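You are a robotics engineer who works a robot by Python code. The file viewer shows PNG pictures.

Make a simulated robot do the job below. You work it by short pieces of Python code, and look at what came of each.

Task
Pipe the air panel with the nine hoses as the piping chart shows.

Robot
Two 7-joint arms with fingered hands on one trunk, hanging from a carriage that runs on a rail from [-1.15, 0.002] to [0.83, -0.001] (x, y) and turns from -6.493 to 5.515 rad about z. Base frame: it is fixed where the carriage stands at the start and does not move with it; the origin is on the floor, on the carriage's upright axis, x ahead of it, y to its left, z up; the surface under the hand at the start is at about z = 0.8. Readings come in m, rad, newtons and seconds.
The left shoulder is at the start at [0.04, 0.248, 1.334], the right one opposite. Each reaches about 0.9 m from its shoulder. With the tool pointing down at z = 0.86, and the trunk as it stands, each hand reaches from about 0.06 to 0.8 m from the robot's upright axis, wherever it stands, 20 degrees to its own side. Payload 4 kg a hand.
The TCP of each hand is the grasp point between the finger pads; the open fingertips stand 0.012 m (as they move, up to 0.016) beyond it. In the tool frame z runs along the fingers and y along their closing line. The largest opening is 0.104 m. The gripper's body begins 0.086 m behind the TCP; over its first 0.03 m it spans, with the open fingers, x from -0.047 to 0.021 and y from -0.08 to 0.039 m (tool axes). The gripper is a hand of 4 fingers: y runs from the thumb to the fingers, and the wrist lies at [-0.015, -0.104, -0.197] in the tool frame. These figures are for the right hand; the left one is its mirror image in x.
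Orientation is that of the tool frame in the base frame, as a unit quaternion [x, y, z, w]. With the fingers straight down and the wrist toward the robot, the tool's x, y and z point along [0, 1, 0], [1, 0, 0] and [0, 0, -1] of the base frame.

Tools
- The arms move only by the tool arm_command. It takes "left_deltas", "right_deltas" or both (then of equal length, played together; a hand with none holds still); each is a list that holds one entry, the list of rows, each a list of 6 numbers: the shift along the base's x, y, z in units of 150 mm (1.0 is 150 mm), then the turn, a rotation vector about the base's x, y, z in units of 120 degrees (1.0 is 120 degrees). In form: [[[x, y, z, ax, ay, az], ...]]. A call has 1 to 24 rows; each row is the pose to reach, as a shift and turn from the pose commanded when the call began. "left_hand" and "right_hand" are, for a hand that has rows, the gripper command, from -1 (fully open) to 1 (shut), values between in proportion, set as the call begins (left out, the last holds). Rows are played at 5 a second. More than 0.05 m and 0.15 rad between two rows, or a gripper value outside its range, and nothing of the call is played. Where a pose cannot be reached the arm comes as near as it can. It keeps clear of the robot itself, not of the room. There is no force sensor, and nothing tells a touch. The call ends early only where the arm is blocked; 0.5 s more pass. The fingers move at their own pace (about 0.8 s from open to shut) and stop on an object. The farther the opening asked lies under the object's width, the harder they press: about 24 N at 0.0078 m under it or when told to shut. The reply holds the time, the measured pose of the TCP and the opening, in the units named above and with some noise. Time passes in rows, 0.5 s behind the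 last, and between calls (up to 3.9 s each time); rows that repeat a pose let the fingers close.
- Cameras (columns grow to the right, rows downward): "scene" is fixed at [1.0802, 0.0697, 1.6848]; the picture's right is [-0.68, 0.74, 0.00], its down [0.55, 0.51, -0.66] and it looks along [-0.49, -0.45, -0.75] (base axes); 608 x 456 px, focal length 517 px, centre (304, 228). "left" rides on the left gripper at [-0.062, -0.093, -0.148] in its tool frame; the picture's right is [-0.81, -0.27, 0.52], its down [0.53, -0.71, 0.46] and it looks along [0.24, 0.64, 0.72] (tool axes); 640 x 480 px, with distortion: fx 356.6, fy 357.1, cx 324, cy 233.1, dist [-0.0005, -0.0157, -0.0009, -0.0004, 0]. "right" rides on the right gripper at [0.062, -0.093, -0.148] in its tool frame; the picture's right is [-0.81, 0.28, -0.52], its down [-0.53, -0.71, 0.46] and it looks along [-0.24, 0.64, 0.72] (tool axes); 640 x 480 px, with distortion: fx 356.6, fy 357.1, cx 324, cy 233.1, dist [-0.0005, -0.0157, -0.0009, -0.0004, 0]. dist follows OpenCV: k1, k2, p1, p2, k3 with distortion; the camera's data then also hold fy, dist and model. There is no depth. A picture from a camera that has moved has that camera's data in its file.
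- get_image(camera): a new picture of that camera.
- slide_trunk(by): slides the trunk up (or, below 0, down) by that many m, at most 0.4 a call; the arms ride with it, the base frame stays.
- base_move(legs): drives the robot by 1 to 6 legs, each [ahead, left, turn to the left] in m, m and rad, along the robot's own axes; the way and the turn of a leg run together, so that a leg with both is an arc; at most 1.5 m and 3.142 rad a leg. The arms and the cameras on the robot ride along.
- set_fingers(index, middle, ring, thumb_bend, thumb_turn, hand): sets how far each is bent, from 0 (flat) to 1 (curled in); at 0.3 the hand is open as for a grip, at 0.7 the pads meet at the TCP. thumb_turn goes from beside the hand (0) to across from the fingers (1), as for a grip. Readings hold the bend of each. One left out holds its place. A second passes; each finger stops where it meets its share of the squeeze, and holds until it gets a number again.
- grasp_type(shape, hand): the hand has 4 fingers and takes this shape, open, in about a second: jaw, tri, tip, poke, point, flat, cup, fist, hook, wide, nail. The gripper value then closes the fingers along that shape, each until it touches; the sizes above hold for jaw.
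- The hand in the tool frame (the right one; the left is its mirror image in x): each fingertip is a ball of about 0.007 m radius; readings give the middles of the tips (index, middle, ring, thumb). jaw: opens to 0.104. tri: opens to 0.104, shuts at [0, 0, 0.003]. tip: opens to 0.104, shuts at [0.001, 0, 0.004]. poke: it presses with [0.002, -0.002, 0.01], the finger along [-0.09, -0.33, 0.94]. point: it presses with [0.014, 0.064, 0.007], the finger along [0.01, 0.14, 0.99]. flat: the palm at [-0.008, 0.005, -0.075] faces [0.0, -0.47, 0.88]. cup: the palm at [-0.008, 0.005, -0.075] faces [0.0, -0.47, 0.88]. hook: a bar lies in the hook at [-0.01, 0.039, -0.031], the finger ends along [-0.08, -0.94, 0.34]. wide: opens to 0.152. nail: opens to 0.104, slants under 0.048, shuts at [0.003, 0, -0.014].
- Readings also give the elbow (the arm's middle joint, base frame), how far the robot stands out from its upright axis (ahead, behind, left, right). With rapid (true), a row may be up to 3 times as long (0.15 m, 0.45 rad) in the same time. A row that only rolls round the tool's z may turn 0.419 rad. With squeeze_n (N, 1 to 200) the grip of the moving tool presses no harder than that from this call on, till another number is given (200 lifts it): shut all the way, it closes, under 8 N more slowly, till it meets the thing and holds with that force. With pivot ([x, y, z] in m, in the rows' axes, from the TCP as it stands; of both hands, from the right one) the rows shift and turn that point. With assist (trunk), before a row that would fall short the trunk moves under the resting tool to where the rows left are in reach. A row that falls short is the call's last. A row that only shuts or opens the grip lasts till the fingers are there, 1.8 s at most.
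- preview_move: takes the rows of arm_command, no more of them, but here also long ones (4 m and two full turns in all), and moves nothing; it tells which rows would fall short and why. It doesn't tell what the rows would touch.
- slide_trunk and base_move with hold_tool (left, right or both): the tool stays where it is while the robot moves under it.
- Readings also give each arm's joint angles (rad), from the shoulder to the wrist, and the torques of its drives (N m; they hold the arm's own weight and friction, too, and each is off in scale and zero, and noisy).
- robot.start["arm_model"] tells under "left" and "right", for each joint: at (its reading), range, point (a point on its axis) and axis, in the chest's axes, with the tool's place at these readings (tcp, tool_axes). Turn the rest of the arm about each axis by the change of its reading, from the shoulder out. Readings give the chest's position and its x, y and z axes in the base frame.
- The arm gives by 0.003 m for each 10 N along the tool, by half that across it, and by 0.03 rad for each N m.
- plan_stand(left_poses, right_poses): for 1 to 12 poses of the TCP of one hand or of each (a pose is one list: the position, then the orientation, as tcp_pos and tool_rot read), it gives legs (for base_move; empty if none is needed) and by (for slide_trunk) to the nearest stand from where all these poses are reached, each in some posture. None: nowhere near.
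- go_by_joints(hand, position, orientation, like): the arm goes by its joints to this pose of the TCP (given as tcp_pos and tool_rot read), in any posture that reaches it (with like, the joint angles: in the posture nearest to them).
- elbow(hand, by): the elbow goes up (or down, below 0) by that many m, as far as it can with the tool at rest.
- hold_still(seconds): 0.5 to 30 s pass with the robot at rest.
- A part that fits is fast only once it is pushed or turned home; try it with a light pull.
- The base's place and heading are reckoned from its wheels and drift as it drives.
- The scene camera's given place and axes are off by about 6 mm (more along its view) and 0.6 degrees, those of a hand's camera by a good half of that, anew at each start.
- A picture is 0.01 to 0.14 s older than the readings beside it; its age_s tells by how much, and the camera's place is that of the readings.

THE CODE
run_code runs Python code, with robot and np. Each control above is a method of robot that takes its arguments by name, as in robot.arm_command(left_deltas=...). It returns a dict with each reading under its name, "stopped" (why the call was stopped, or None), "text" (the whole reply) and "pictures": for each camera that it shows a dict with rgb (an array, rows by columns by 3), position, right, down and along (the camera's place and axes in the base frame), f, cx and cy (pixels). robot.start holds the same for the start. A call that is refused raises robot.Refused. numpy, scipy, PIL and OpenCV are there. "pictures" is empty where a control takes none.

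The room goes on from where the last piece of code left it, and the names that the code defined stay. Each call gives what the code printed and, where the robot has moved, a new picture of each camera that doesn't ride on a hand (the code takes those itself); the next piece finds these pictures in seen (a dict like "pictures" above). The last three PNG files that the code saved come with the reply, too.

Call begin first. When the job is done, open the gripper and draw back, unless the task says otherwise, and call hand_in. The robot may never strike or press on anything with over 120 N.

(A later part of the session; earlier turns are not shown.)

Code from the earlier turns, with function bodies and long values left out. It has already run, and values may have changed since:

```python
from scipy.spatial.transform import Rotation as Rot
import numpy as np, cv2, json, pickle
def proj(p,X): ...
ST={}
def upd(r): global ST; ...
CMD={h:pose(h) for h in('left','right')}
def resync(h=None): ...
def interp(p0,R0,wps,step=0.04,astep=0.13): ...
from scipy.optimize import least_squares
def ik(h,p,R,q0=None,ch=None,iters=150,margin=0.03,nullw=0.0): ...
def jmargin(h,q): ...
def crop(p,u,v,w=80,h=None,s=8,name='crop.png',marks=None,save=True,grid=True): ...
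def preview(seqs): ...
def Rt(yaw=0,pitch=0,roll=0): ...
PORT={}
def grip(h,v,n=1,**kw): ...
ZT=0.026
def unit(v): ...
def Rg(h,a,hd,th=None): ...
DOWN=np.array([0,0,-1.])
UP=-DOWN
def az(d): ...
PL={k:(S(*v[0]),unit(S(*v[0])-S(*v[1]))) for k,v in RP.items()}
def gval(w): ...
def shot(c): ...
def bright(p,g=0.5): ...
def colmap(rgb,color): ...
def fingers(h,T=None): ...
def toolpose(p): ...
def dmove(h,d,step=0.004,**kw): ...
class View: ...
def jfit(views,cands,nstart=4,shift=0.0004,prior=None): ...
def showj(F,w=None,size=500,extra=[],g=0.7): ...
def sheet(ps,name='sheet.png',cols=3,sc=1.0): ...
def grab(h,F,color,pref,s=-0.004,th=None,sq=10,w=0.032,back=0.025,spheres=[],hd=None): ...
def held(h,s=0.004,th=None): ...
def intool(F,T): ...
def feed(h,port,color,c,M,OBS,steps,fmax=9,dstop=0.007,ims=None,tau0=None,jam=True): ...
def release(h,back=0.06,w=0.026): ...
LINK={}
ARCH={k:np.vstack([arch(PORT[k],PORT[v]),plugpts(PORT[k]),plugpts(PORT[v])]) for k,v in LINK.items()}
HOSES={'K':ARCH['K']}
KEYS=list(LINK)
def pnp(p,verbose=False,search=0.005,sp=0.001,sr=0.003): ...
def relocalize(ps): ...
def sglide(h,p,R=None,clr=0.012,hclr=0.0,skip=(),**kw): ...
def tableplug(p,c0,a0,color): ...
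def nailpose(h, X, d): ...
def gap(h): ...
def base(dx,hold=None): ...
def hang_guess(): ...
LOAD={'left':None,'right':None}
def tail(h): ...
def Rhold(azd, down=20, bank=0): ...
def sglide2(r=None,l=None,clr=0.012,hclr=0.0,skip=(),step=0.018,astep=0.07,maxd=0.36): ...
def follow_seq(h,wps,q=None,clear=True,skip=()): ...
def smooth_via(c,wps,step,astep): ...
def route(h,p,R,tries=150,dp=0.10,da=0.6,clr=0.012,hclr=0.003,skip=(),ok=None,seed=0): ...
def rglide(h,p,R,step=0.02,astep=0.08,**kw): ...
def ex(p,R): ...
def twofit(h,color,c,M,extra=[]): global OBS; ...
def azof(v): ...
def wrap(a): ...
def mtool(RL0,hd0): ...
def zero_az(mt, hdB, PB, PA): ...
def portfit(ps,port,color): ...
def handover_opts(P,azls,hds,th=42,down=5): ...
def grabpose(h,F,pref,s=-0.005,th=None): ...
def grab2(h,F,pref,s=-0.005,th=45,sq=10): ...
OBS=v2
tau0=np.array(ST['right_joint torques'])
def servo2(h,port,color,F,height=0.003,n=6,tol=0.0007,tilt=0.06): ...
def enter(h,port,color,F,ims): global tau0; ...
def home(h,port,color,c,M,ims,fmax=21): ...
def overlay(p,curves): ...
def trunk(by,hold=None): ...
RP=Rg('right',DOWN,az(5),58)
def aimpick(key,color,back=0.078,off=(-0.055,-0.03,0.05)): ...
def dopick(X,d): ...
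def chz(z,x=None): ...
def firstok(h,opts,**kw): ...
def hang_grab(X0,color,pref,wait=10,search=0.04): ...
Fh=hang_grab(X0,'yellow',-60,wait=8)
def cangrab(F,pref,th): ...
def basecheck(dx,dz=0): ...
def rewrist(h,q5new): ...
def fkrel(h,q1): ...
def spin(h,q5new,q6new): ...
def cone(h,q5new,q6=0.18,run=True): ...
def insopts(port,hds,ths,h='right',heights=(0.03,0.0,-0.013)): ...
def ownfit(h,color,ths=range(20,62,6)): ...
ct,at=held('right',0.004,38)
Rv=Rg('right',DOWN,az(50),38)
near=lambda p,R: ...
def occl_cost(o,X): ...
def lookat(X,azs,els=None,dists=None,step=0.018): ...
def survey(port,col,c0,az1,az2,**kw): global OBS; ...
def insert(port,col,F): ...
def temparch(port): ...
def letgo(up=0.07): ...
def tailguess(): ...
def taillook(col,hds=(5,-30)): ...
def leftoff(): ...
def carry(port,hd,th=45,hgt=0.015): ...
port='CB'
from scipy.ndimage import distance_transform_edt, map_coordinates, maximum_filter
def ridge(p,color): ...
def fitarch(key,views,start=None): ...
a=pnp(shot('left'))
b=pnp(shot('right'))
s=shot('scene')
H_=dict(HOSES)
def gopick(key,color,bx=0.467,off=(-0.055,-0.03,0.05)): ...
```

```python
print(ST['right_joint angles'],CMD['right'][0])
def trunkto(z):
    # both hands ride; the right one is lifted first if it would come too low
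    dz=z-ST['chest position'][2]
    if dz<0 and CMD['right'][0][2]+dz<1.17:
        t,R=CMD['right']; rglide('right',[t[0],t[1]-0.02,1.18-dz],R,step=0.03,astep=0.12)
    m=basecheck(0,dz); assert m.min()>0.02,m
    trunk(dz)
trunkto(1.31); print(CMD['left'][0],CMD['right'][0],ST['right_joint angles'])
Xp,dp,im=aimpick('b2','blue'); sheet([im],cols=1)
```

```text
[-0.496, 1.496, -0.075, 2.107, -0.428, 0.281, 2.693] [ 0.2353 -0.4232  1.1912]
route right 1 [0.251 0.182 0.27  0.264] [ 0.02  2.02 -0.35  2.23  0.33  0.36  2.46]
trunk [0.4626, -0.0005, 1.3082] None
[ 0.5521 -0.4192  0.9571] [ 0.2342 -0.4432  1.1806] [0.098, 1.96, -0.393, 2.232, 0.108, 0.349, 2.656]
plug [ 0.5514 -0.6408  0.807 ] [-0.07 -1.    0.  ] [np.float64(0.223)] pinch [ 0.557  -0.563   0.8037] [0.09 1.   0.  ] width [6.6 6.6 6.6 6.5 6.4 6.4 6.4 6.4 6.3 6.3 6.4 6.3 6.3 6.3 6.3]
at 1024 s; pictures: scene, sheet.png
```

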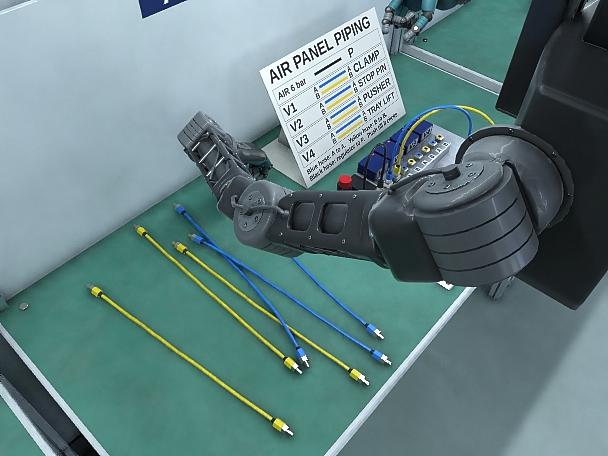

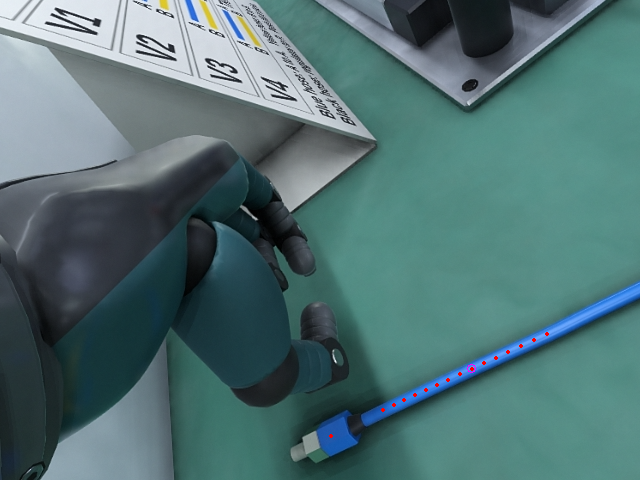

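```python
ims=dopick(Xp,dp); assert 14.8<gap('left')<19
t,R=CMD['left']; sglide('left',t+[0.01,0.04,0.10],None,step=0.012); print(gap('left')); p1=shot('left')
LOAD['left']=tail('left')
sglide('left',[t[0]+0.03,-0.47,1.07],None,step=0.015); print(gap('left'),ST['left_joint angles'])
trunk(1.50-ST['chest position'][2]); print(gap('left'),CMD['left'][0],ST['left_elbow'])
sheet(ims+[crop(bright(p1,0.7),310,300,120,120,3,save=False)],cols=5)
```

```text
left at [ 0.5566 -0.5653  0.8041] err [ 0.6 -0.4 -0.1] aerr [ 2.  5. -2.] q [ 0.75  0.26 -0.83  0.9   1.35 -1.24 -1.44]
closed gap 21.0
lifted gap 16.4
16.4
16.4 [0.777, 0.644, -0.665, 1.834, 1.515, -1.573, -0.792]
trunk [0.4634, -0.0004, 1.4969] None
16.4 [ 0.5858 -0.4681  1.2623] [0.8973, -0.242, 1.3258]
at 1041 s; pictures: scene, sheet.png
```

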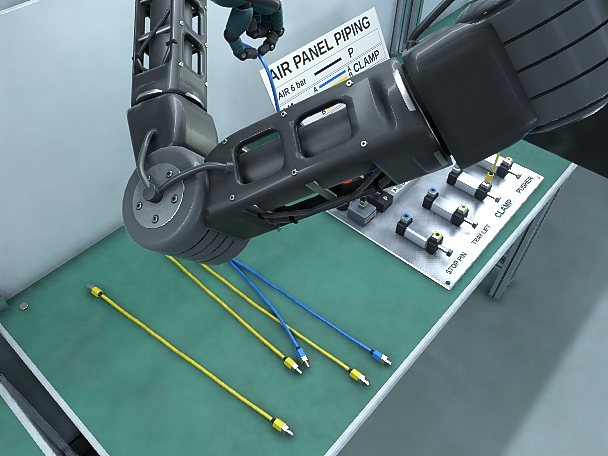

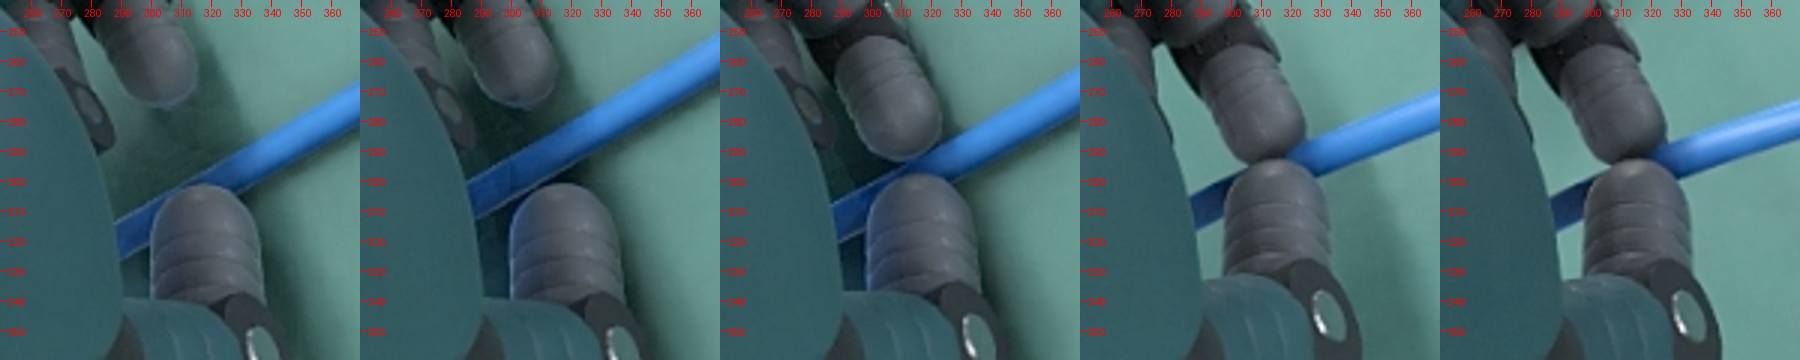

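```python
def tohang(yaw=18):
    rglide('left',[0.64,-0.48,1.31],Rt(yaw,-58),step=0.018,astep=0.08,dp=0.05,ok=lambda p,R:p[2]>1.26 and p[0]>0.58); print(gap('left'),ST['left_joint angles'],ST['left_elbow'])
tohang(5); col='blue'
Fh=hang_grab(hang_guess(),col,-60,wait=8)
sheet(showj(Fh,w=90,size=450)+[v.p for v in Fh['views']],cols=4); print(ST['right_joint angles'])
```

```text
route left 1 [0.188 0.336 0.306 0.048] [-0.39  0.02 -0.3   2.45 -0.77 -0.5   0.57]
16.4 [-0.38, 0.042, -0.298, 2.442, -0.787, -0.513, 0.611] [0.7145, 0.0569, 1.1863]
Traceback (most recent call last):
  File "code159", line 4, in <module>
    Fh=hang_grab(hang_guess(),col,-60,wait=8)
  File "code139", line 10, in hang_grab
    firstok('right',opts)
    ~~~~~~~^^^^^^^^^^^^^^
  File "code139", line 5, in firstok
    raise RuntimeError('none ok')
RuntimeError: none ok
at 1054 s; pictures: scene
```

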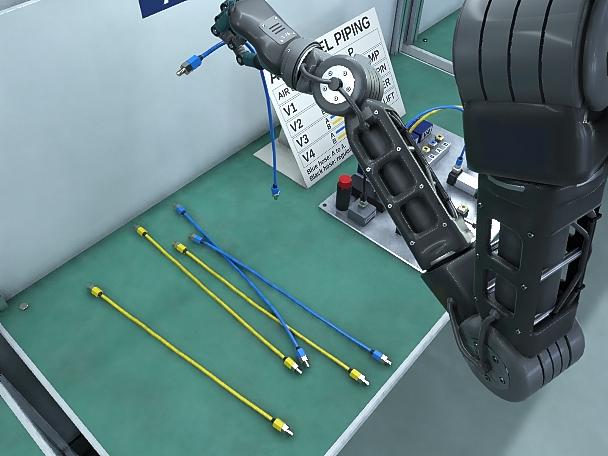

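```python
def byjoints(h,p,R,like):
    q,e=ik(h,np.array(p,float),R,np.array(like,float)); print('like',q.round(2),round(e,4))
    r=upd(robot.go_by_joints(hand=h,position=list(map(float,p)),orientation=R.as_quat().tolist(),like=q.tolist())); resync(h); print(ST[h+'_joint angles'],r.get('stopped'))
print(ST['right_joint angles'],CMD['right'][0])
byjoints('right',[0.27,-0.45,1.24],Rg('right',DOWN,az(5),50),[0.3,0.56,-0.89,1.6,0.87,-0.37,0.78])
Fh=hang_grab(hang_guess(),col,-60,wait=3)
sheet(showj(Fh,w=90,size=450)+[v.p for v in Fh['views']],cols=4); print(ST['right_joint angles'])
```

```text
[0.098, 1.96, -0.393, 2.232, 0.106, 0.349, 2.658] [ 0.2348 -0.4429  1.3711]
like [ 0.18  1.43 -0.57  2.19  1.63 -0.34  0.64] 0.0
[0.124, 1.419, -0.508, 2.189, 1.618, -0.354, 0.644] None
route right 0 [0.132 0.059 0.198 0.355] [ 0.24  0.53 -0.85  1.64  0.77 -0.4   0.83]
first [ 0.563  -0.4769  0.9375] 0.68
route right 0 [0.119 0.056 0.126 0.103] [-0.37 -0.3  -0.57  1.55 -1.4  -0.79  2.32]
locate [ 0.5604 -0.4756  0.9428] [-0.045  0.014 -0.999] corner az 27 col [0.68, 0.82] res 0.7 [np.float64(0.134), np.float64(0.165)]
[0.03, 0.093, -1.07, 1.559, -0.934, -1.269, 2.543]
at 1076 s; pictures: scene, sheet.png
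```

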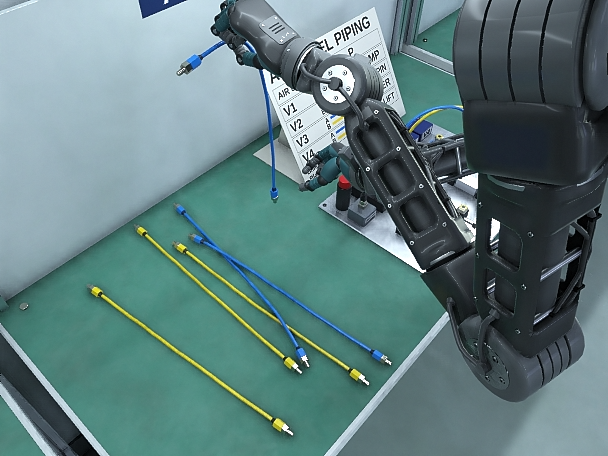

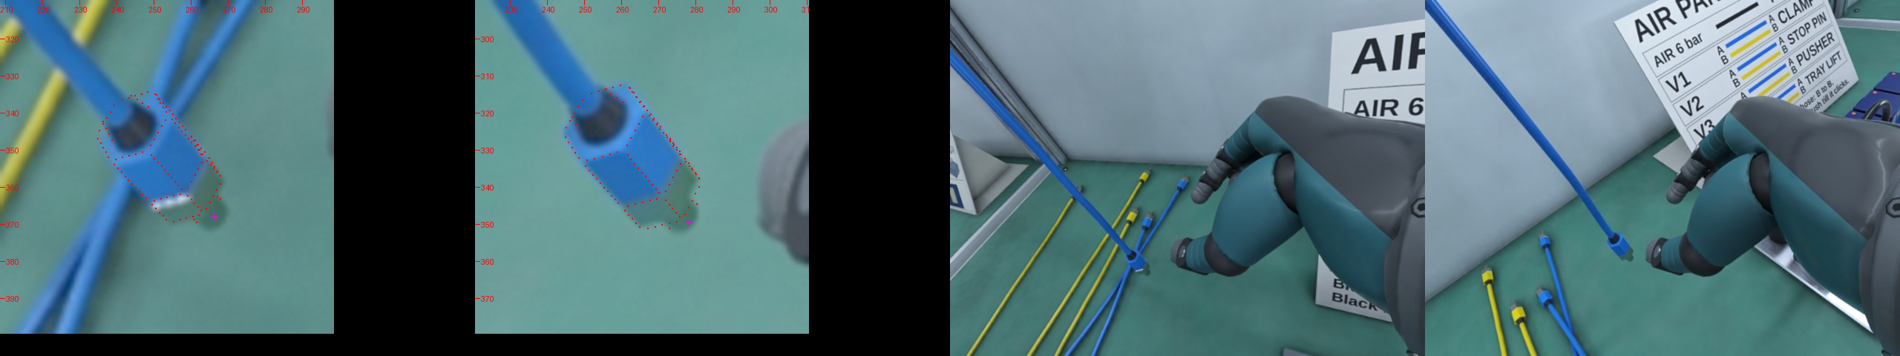

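```python
assert cangrab(Fh,-45,45)
ims=grab('right',Fh,col,-45,s=-0.005,th=45); assert 22<gap('right')<26.5
def makearch():
    rglide('right',[0.52,-0.46,1.10],Rg('right',DOWN,az(-15),45),step=0.018,astep=0.08,dp=0.04); print(gap('right'),ST['right_joint angles'])
    rglide('left',[0.70,-0.44,1.22],Rhold(210,28),step=0.018,astep=0.08,ok=lambda p,R:0.15<np.linalg.norm(p-CMD['right'][0])<0.33,dp=0.05); print(gap('left'),gap('right'),ST['left_joint angles'],ST['left_elbow'])
makearch(); sheet(ims+[shot('left'),shot('right')])
```

```text
45 -33 (array([ 0.16,  0.08, -1.01,  1.35, -0.73, -0.86,  2.25]), array([0.11 , 0.07 , 0.141, 0.481])) True 
grab shift [-1.6 -1.2  1.3] col 0.69 [np.float64(0.136)]
closed 0.0086 [0.0028 0.009  0.004 ] [ 0.0006 -0.0137  0.003 ] gap 22.8
route right 0 [0.134 0.09  0.068 0.559] [ 0.25  0.45 -0.99  1.95 -0.15 -0.91  1.79]
23.6 [0.34, 0.494, -1.087, 1.957, -0.148, -0.929, 1.887]
route left 3 [0.208 0.358 0.087 0.069] [-0.56  0.68  0.12  2.36  0.57 -0.53  1.33]
16.4 22.4 [-0.571, 0.754, 0.112, 2.36, 0.52, -0.494, 1.443] [0.9314, 0.0672, 1.2877]
at 1090 s; pictures: scene, sheet.png
```

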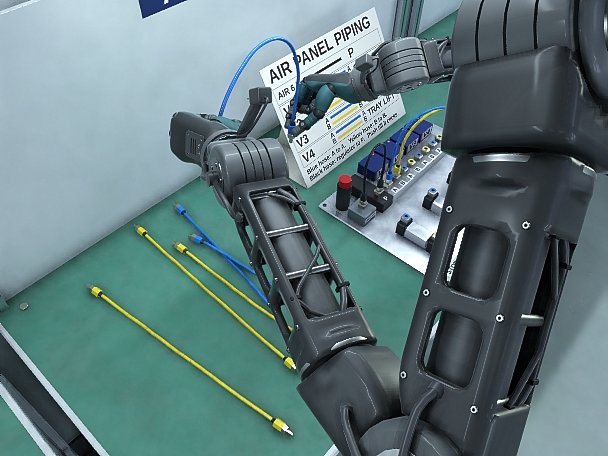

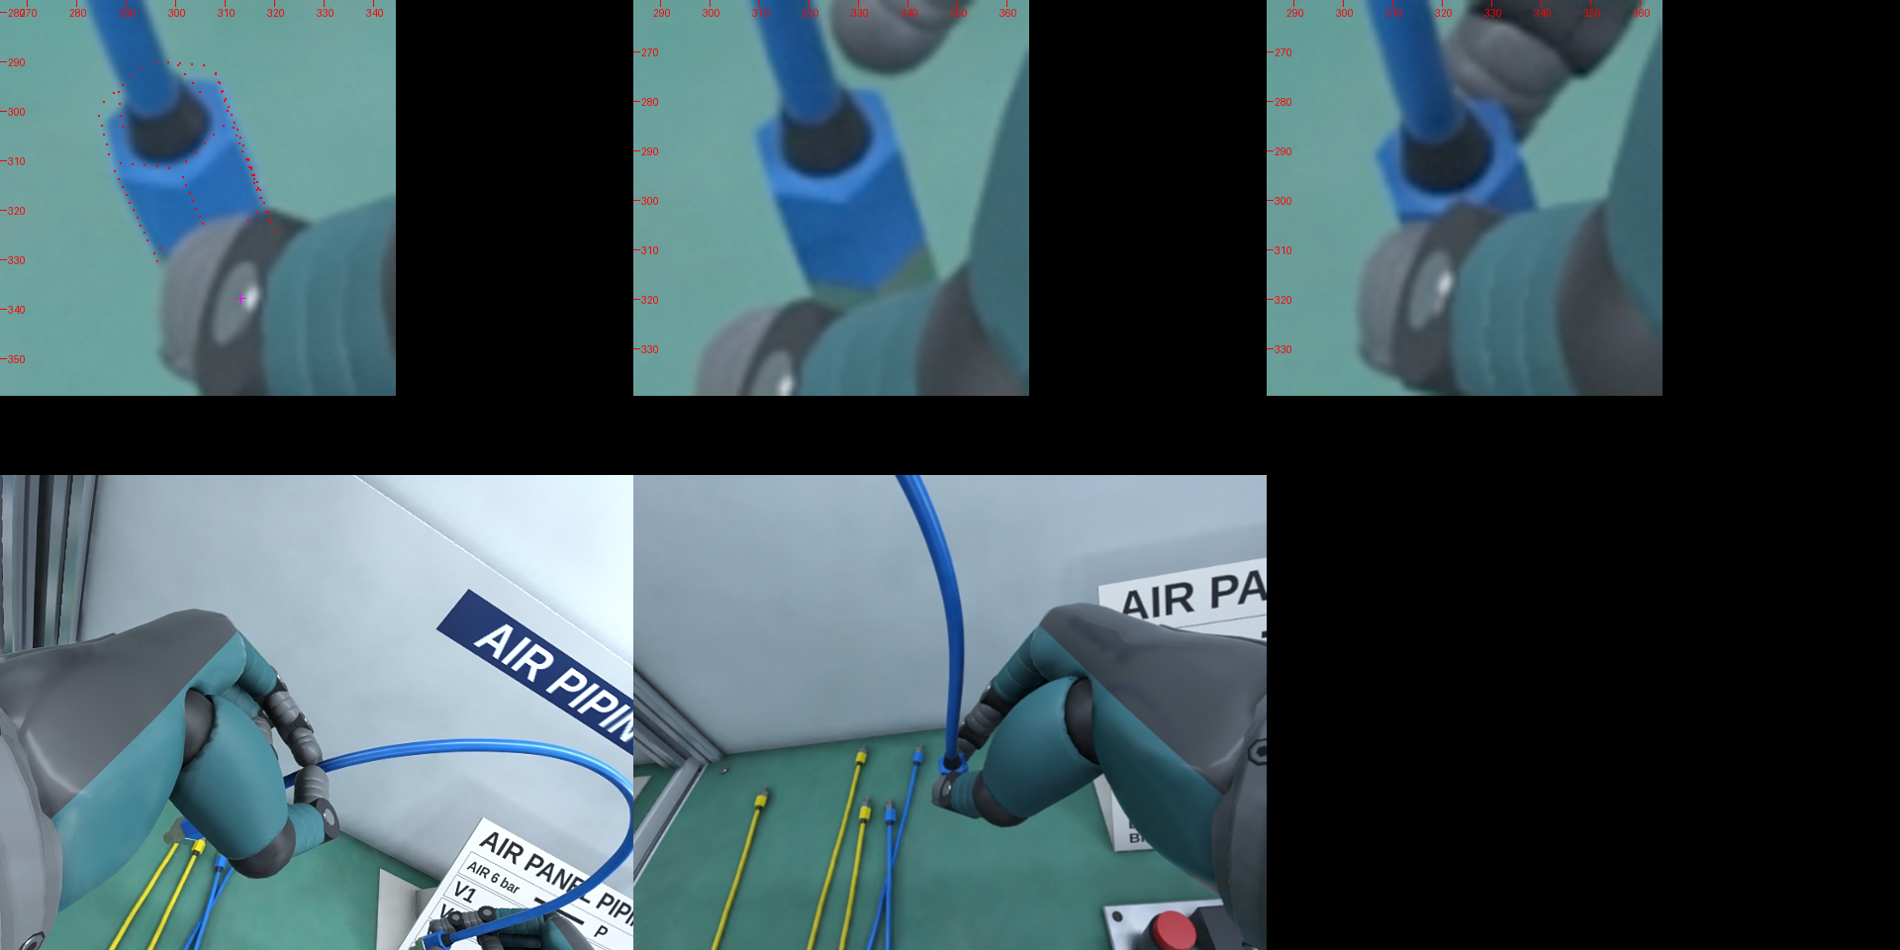

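```python
def tovalve(port,hd,th=38,bx=None):
    global ct,at,Rv
    P=PORT[port]; bx=P[0]+0.05 if bx is None else bx
    ct,at=held('right',0.005,th); Rv=Rg('right',DOWN,az(hd),th)
    sglide2(r=([0.50,-0.46,1.13],None),l=([0.68,-0.42,1.23],None))
    dx=bx-ST['chest position'][0]; m=basecheck(dx); print(m); assert m[0]>0.02 and m[1]>0.012
    base(dx); print(gap('left'),gap('right'))
    near=lambda p,R: np.linalg.norm(p-CMD['left'][0])<0.33
    rglide('left',P+[0.23,0.0,0.34],Rhold(205,30),step=0.018,astep=0.08,dp=0.04)
    rglide('right',P+[0.01,-0.055,0.24],Rv,step=0.015,astep=0.07,ok=near,dp=0.06); print(gap('right'),ST['right_joint angles'])
    p=P+[0,0,0.05+ZT]-Rv.apply(ct)
    sglide2(r=(p+[-0.005,-0.03,0.04],Rv),l=(P+[0.21,0.06,0.25],Rhold(210,30)))
    sglide('right',p,Rv,step=0.012)
    a=shot('left'); b=shot('right'); relocalize([a,b]); sheet([a,b],cols=2); print(gap('right'),ST['right_joint angles'],ST['left_joint angles'])
port='V2A'; tovalve(port,42)
```

```text
moved [0.204 0.142 0.181] gaps 16.4 22.4
[0.205 0.124]
base [0.2723, -0.0007, 1.5008] [0.2719, -0.0025, -1.555]
16.4 23.5
Traceback (most recent call last):
  File "code162", line 15, in <module>
    port='V2A'; tovalve(port,42)
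                ~~~~~~~^^^^^^^^^
  File "code162", line 9, in tovalve
    rglide('left',P+[0.23,0.0,0.34],Rhold(205,30),step=0.018,astep=0.08,dp=0.04)
    ~~~~~~^^^^^^^^^^^^^^^^^^^^^^^^^^^^^^^^^^^^^^^^^^^^^^^^^^^^^^^^^^^^^^^^^^^^^^
  File "code101", line 26, in rglide
    for w in route(h,p,R,**kw): glide(**{h:w},step=step,astep=astep,verbose=False)
             ~~~~~^^^^^^^^^^^^
  File "code101", line 24, in route
    raise RuntimeError('no route')
RuntimeError: no route
at 1094 s; pictures: scene
```

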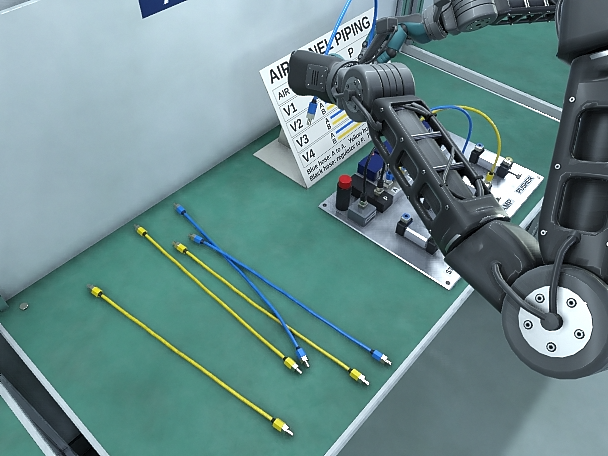

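```python
P=PORT[port]; print(CMD['left'][0],CMD['right'][0],ST['left_joint angles'],jmargin('left',np.array(ST['left_joint angles'])).round(2))
for d,R in(([0.23,0.0,0.34],Rhold(205,30)),([0.23,0.0,0.32],Rhold(210,28)),([0.23,0.03,0.30],Rhold(210,25)),([0.21,0.06,0.25],Rhold(210,30))):
    f=follow_seq('left',[(P+d,R)]); print(d,None if f is None else (f[0].round(2),f[1].round(3)),preview({'left':interp(*CMD['left'],[(P+d,R)],0.03,0.12)})[1][:200])
```

```text
[ 0.4897 -0.4211  1.2307] [ 0.3072 -0.4587  1.1292] [-0.613, 0.691, 0.108, 2.445, 0.456, -0.546, 1.445] [0.54 1.09 2.46 0.07 2.41 1.46 1.56]
[0.23, 0.0, 0.34] (array([-0.73,  0.65,  0.02,  2.47,  0.37, -0.47,  1.35]), array([0.236, 0.156, 0.148, 0.04 ])) every row is in reach
left fingertips at the last pose, as now bent (base frame): [[0.462, -0.373, 1.204], [0.499, -0.349, 1.215], [0.511, -0.341, 1.204], [0.457, -0.358, 1.203]]
[0.23, 0.0, 0.32] (array([-0.76,  0.5 , -0.03,  2.43,  0.26, -0.41,  1.35]), array([0.215, 0.138, 0.141, 0.063])) every row is in reach
left fingertips at the last pose, as now bent (base frame): [[0.462, -0.372, 1.184], [0.497, -0.345, 1.193], [0.508, -0.336, 1.182], [0.456, -0.357, 1.182]]
[0.23, 0.03, 0.3] (array([-0.88,  0.49, -0.02,  2.39,  0.28, -0.23,  1.31]), array([0.205, 0.13 , 0.153, 0.065])) every row is in reach
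left fingertips at the last pose, as now bent (base frame): [[0.463, -0.342, 1.163], [0.498, -0.314, 1.17], [0.508, -0.306, 1.158], [0.456, -0.327, 1.162]]
[0.21, 0.06, 0.25] (array([-0.92,  0.39, -0.11,  2.32,  0.14, -0.2 ,  1.25]), array([0.185, 0.118, 0.15 , 0.065])) every row is in reach
left fingertips at the last pose, as now bent (base frame): [[0.442, -0.312, 1.114], [0.476, -0.285, 1.125], [0.488, -0.276, 1.114], [0.435, -0.297, 1.113]]
at 1094 s; pictures: scene
```

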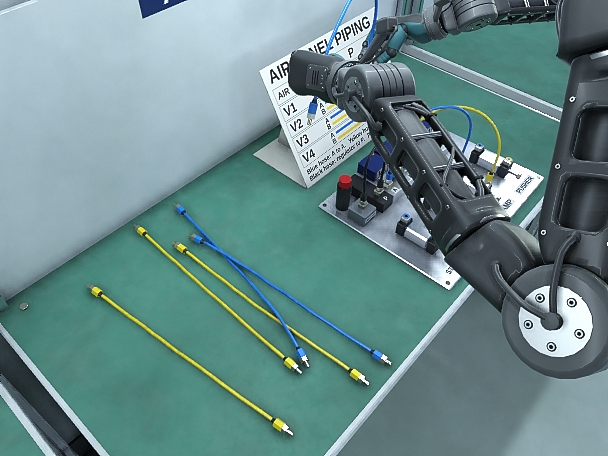

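```python
def tovalve(port,hd,th=38,bx=None,drive=True):
    global ct,at,Rv
    P=PORT[port]; bx=P[0]+0.05 if bx is None else bx
    ct,at=held('right',0.005,th); Rv=Rg('right',DOWN,az(hd),th)
    if drive:
        sglide2(r=([0.50,-0.46,1.13],None),l=([0.69,-0.43,1.21],None))
        dx=bx-ST['chest position'][0]; m=basecheck(dx); print(m); assert m[0]>0.02 and m[1]>0.012
        base(dx); print(gap('left'),gap('right'))
    near=lambda p,R: np.linalg.norm(p-CMD['left'][0])<0.33
    sglide('left',P+[0.23,0.0,0.32],Rhold(210,28),step=0.018,astep=0.08)
    rglide('right',P+[0.01,-0.055,0.24],Rv,step=0.015,astep=0.07,ok=near,dp=0.06); print(gap('right'),ST['right_joint angles'])
    p=P+[0,0,0.05+ZT]-Rv.apply(ct)
    sglide2(r=(p+[-0.005,-0.03,0.04],Rv),l=(P+[0.21,0.06,0.25],Rhold(210,30)))
    sglide('right',p,Rv,step=0.012)
    a=shot('left'); b=shot('right'); relocalize([a,b]); sheet([a,b],cols=2,name='pre.png'); print(gap('right'),ST['right_joint angles'],ST['left_joint angles'])
    c0=PORT[port]+[0,0,0.016+ZT]; sglide('right',c0-Rv.apply(ct),Rv,clr=0.008,step=0.012); return c0
c0=tovalve(port,42,drive=False)
Fj=survey(port,col,c0,[35,45,25],[70,80,60])
```

```text
route right 0 [0.194 0.079 0.158 0.465] [ 1.17  0.85 -1.8   1.77  1.99 -0.38 -0.1 ]
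23.1 [1.068, 0.859, -1.665, 1.775, 1.873, -0.443, -0.024]
moved [0.095 0.031 0.218] gaps 16.4 23.1
reloc 17 [-0.8  1.5 -0.4] rms 0.18
reloc 17 [-0.   0.   0.1] rms 0.16
23.1 [0.665, 0.73, -1.531, 1.478, 2.046, -0.374, -0.525] [-0.913, 0.403, -0.105, 2.323, 0.147, -0.202, 1.257]
look left (np.int64(45), 30, 0.34, (500, 400), -60) 1.38
pnp 9 d [-0.6  0.2  0.2 -0.2 -0.2  1.6] rms 0.11
look left (np.int64(60), 30, 0.34, (500, 400), -60) 1.57
pnp 8 d [-0.4  0.7  0.1 -1.7  0.   1.6] rms 0.07
pnp 12 d [ 0.4  0.5  0.4  1.3 -0.3 -0.5] rms 0.12
[ 5.7  3.  15.7] [ 0.036  0.109 -0.993] [0.192 0.178 0.139] in tool [-1.7 -1.2  8.7] [-0.54 -0.05  0.84] 23.1 16.4
at 1114 s; pictures: scene, pre.png, sheet.png
```

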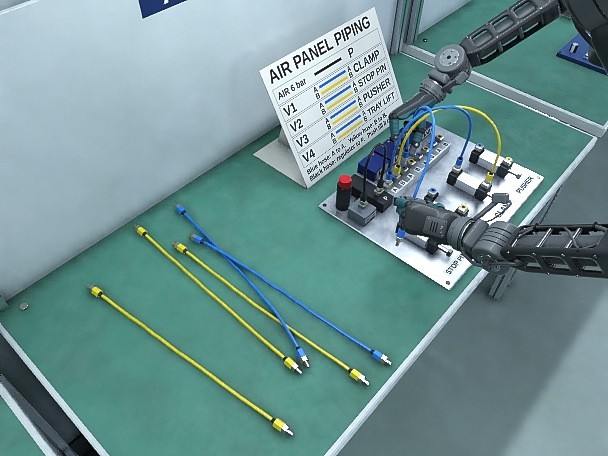

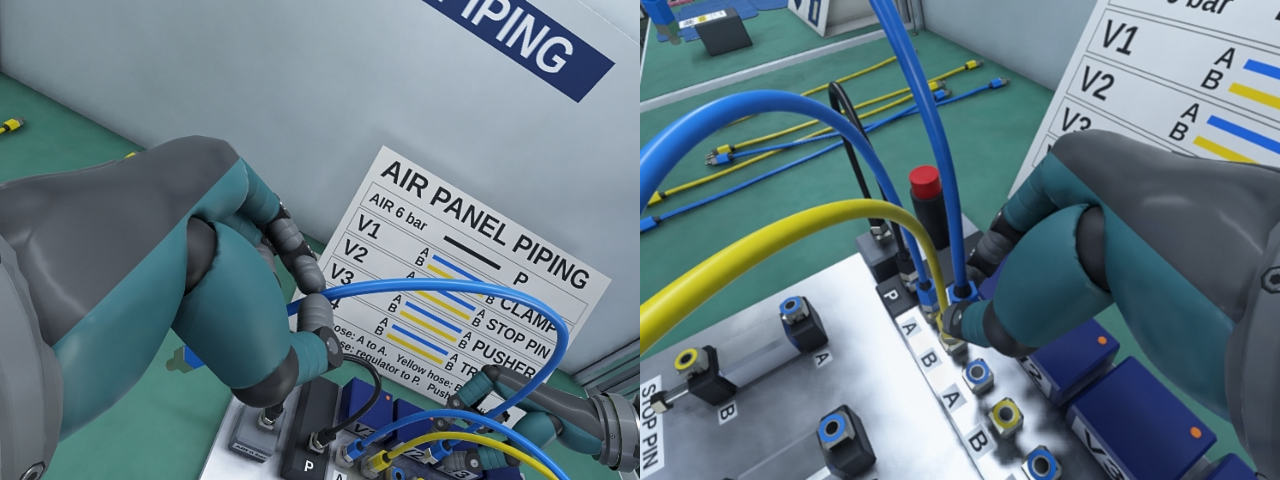

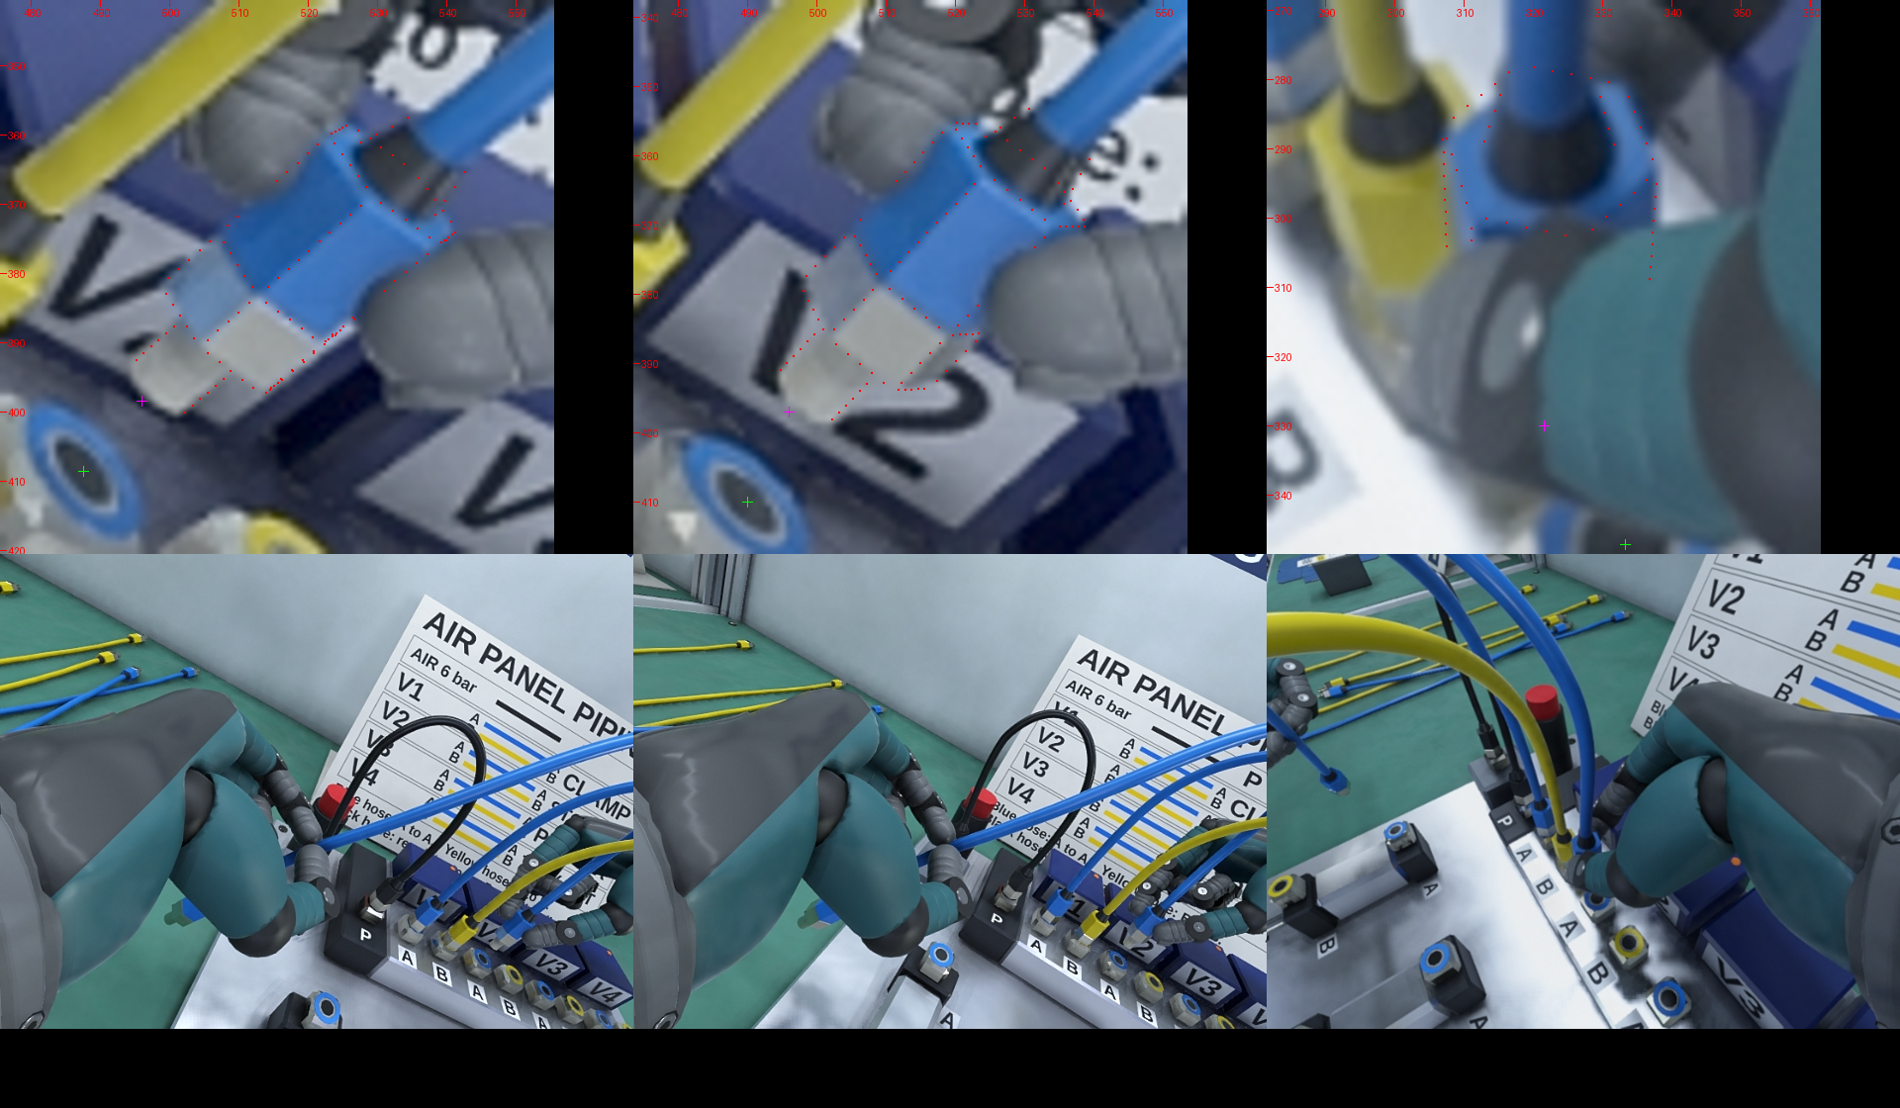

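```python
c,M,ok=insert(port,col,Fj)
```

```text
aligned [-1.2  0.2  7.6] [-0.002 -0.006 -1.   ]
servo [-0.4  0.3  2.1] [-0.003 -0.023 -1.   ] [0.219 0.138] in tool [-2.2 -1.8  8.5] [-0.55 -0.04  0.83] 23.1
nom 2.0 depth 0.8 lat -0.6 a [ 0.01 -0.02 -1.  ] F [ 0.5 -0.5  0.3] gap 22.6 sc 0.21
nom 4.0 depth 1.4 lat -0.0 a [-0.02 -0.01 -1.  ] F [-0.   0.4  4.4] gap 22.7 sc 0.21
at 1117 s; pictures: scene, sheet.png
```

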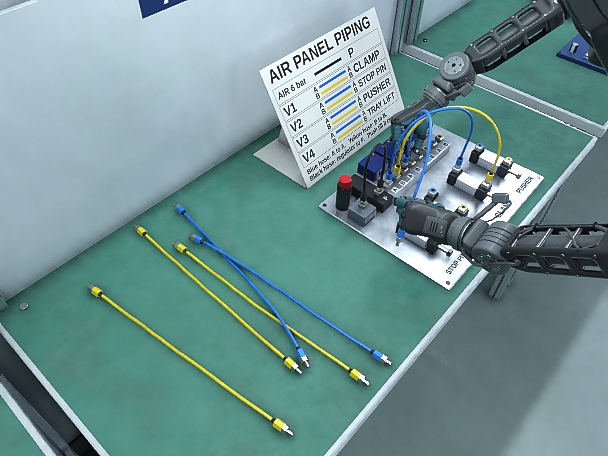

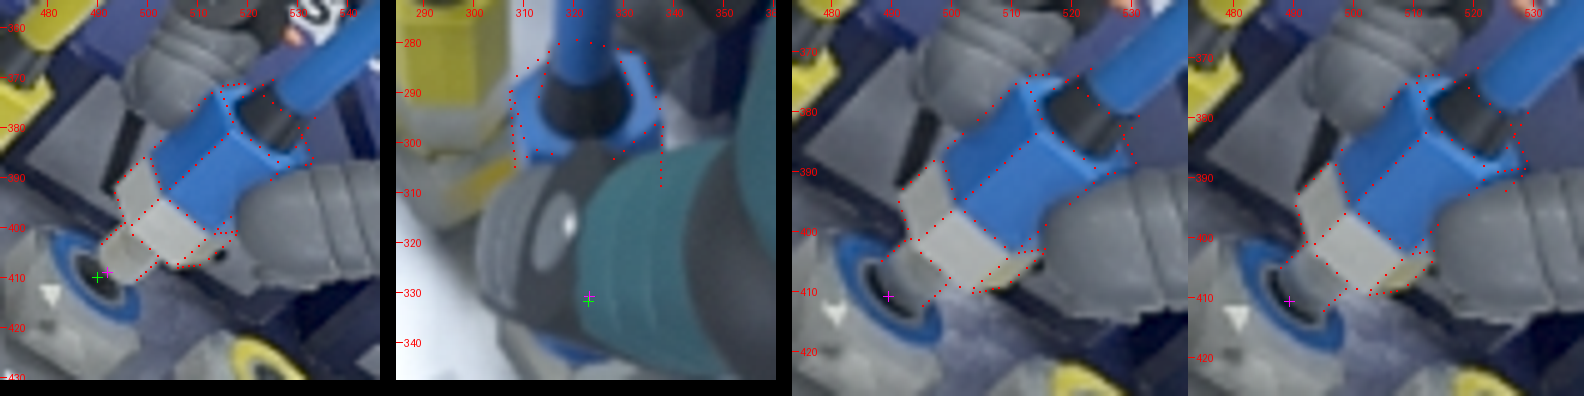

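```python
ims=[]; dmove('right',0.0011*az(55)+[0,0,0.0005])
c,M,F=feed('right',port,col,c,M,OBS,[0,0.002,0.002,0.003],dstop=0.0055,ims=ims,tau0=tau0)
if not F['jam'] and F['depth']>0.0045: c,M,ok=home('right',port,col,c,M,ims)
sheet(ims,cols=4)
```

```text
nom 1.4 depth 1.7 lat -0.1 a [-0.01 -0.04 -1.  ] F [0.1 0.2 3.1] gap 22.7 sc 0.21
nom 3.4 depth 1.9 lat 0.1 a [-0.04 -0.04 -1.  ] F [-0.2  1.2  6.8] gap 22.5 sc 0.21
nom 5.4 depth 2.8 lat -0.6 a [-0.03 -0.01 -1.  ] F [0.2 0.8 6.9] gap 22.1 sc 0.20
nom 8.4 depth 2.6 lat 0.0 a [-0.04 -0.02 -1.  ] F [0.1 1.3 7.5] gap 20.0 sc 0.20
at 1120 s; pictures: scene, sheet.png
```

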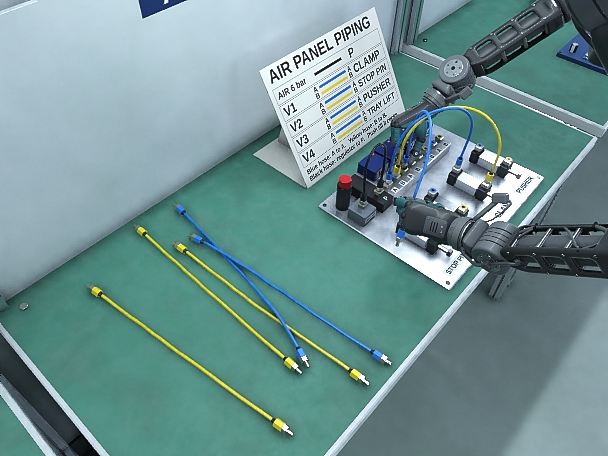

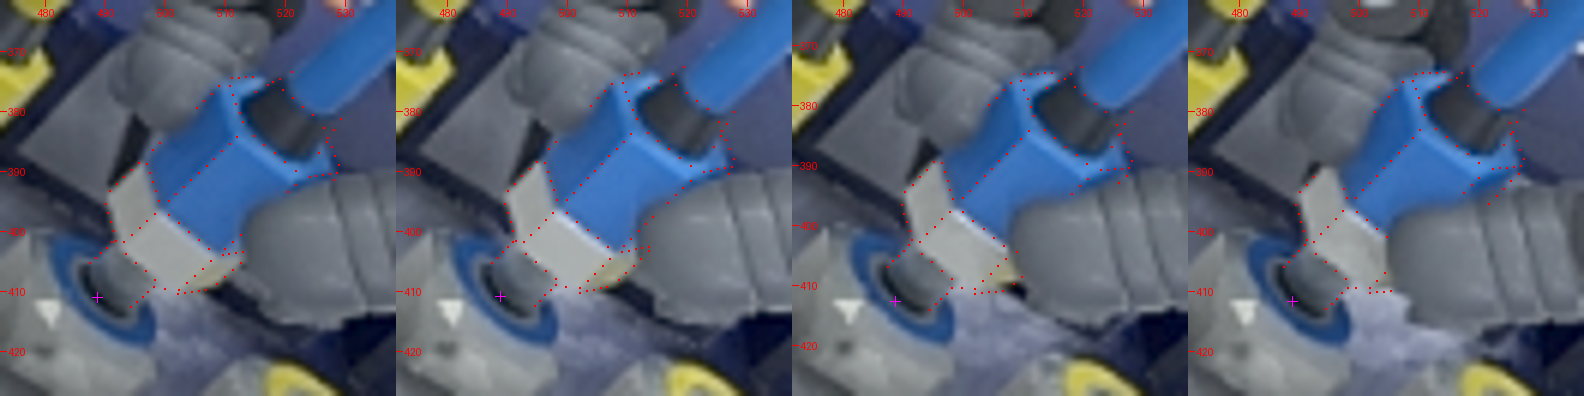

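```python
dmove('right',[0,0,0.008]); print(gap('right'))
F=twofit('right',col,c+[0,0,0.006],M); it=intool(F,F['T']); print(((F['tip']-PORT[port])*1000).round(1),F['a'].round(3),F['each'],(it[0]*1000).round(1),it[1][:,2].round(2),np.array(ST['right_fingertips'])[[0,3]])
sheet(showj(F,w=70,size=700,extra=[PORT[port]]),cols=2)
```

```text
21.5
[-1.  -0.4  3.5] [ 0.006 -0.039 -0.999] [np.float64(0.181), np.float64(0.115)] [ 0.5 -1.4  2.7] [-0.55 -0.02  0.83] [[ 0.0013  0.0083  0.0047]
 [ 0.     -0.013   0.0024]]
at 1121 s; pictures: scene, sheet.png
```

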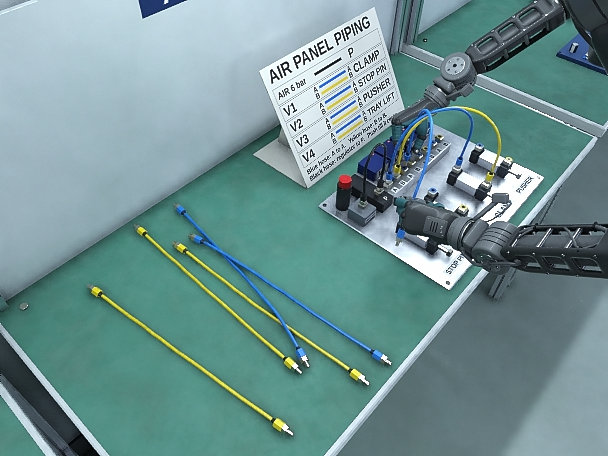

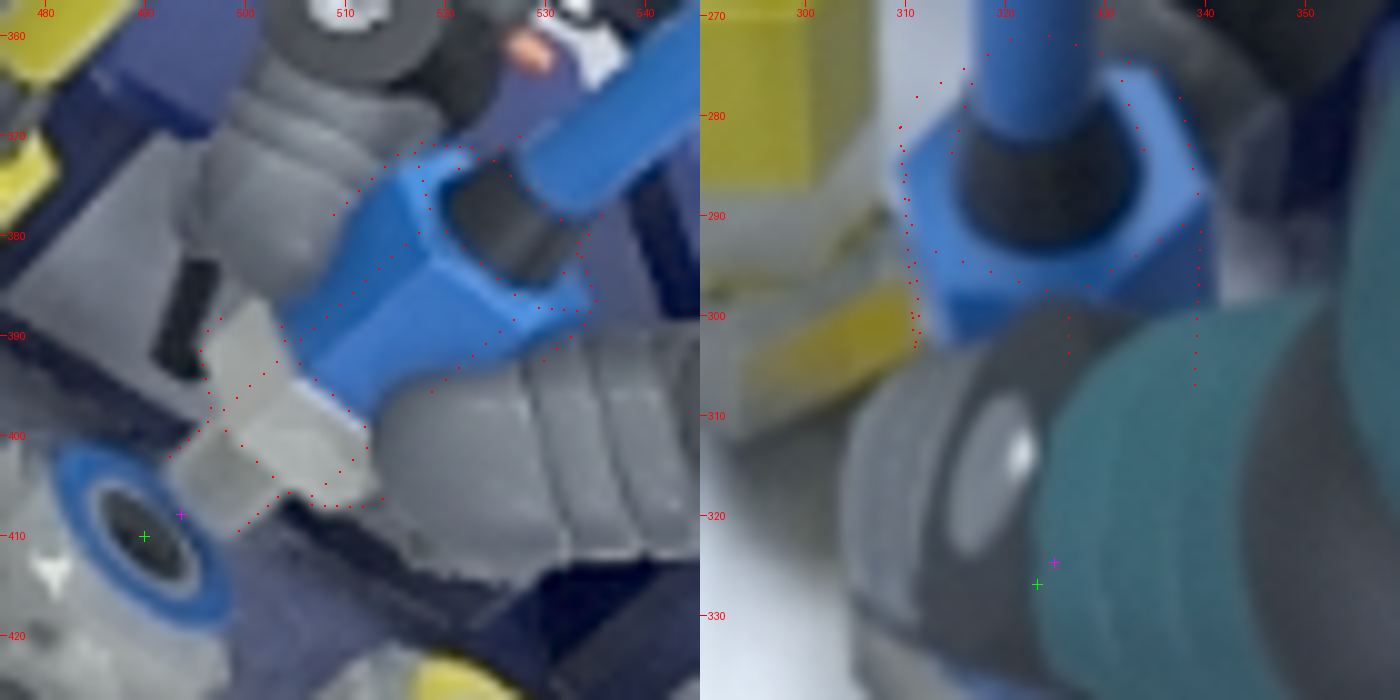

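```python
vA=pnp(shot('left')); X=PORT[port]+[0,0,0.012]
vB=lookat(X,[100,95,105,90]); vr=pnp(shot('right')); T=toolpose(vr); OBS=vB
def rollc(c,M,d=0.001):
    return [(c+[dx,dy,dz],M@Rot.from_rotvec([0,0,r]).as_matrix()) for r in np.radians(range(-30,30,10)) for dx in(-d,0,d) for dy in(-d,0,d) for dz in(-d,0,d)]
F=jfit([View(x,F['c'],col,fingers('right',T)) for x in(vA,vB,vr)],rollc(F['c'],F['M']),nstart=5); F['T']=T; IT=intool(F,T)
print(((F['tip']-PORT[port])*1000).round(1),F['a'].round(3),F['each'],(IT[0]*1000).round(1),IT[1][:,2].round(2),gap('right'))
sheet(showj(F,w=70,size=630,extra=[PORT[port]]),cols=3)
```

```text
look left (np.int64(95), 46, 0.31, (420, 420), -60) 2.25
pnp 8 d [-1.  -0.2  1.  -0.2 -1.8  1.7] rms 0.12
[-1.5 -0.8  3.2] [-0.008 -0.043 -0.999] [np.float64(0.201), np.float64(0.16), np.float64(0.142)] [-0.3 -1.2  2.4] [-0.56 -0.03  0.83] 21.2
at 1126 s; pictures: scene, sheet.png
```

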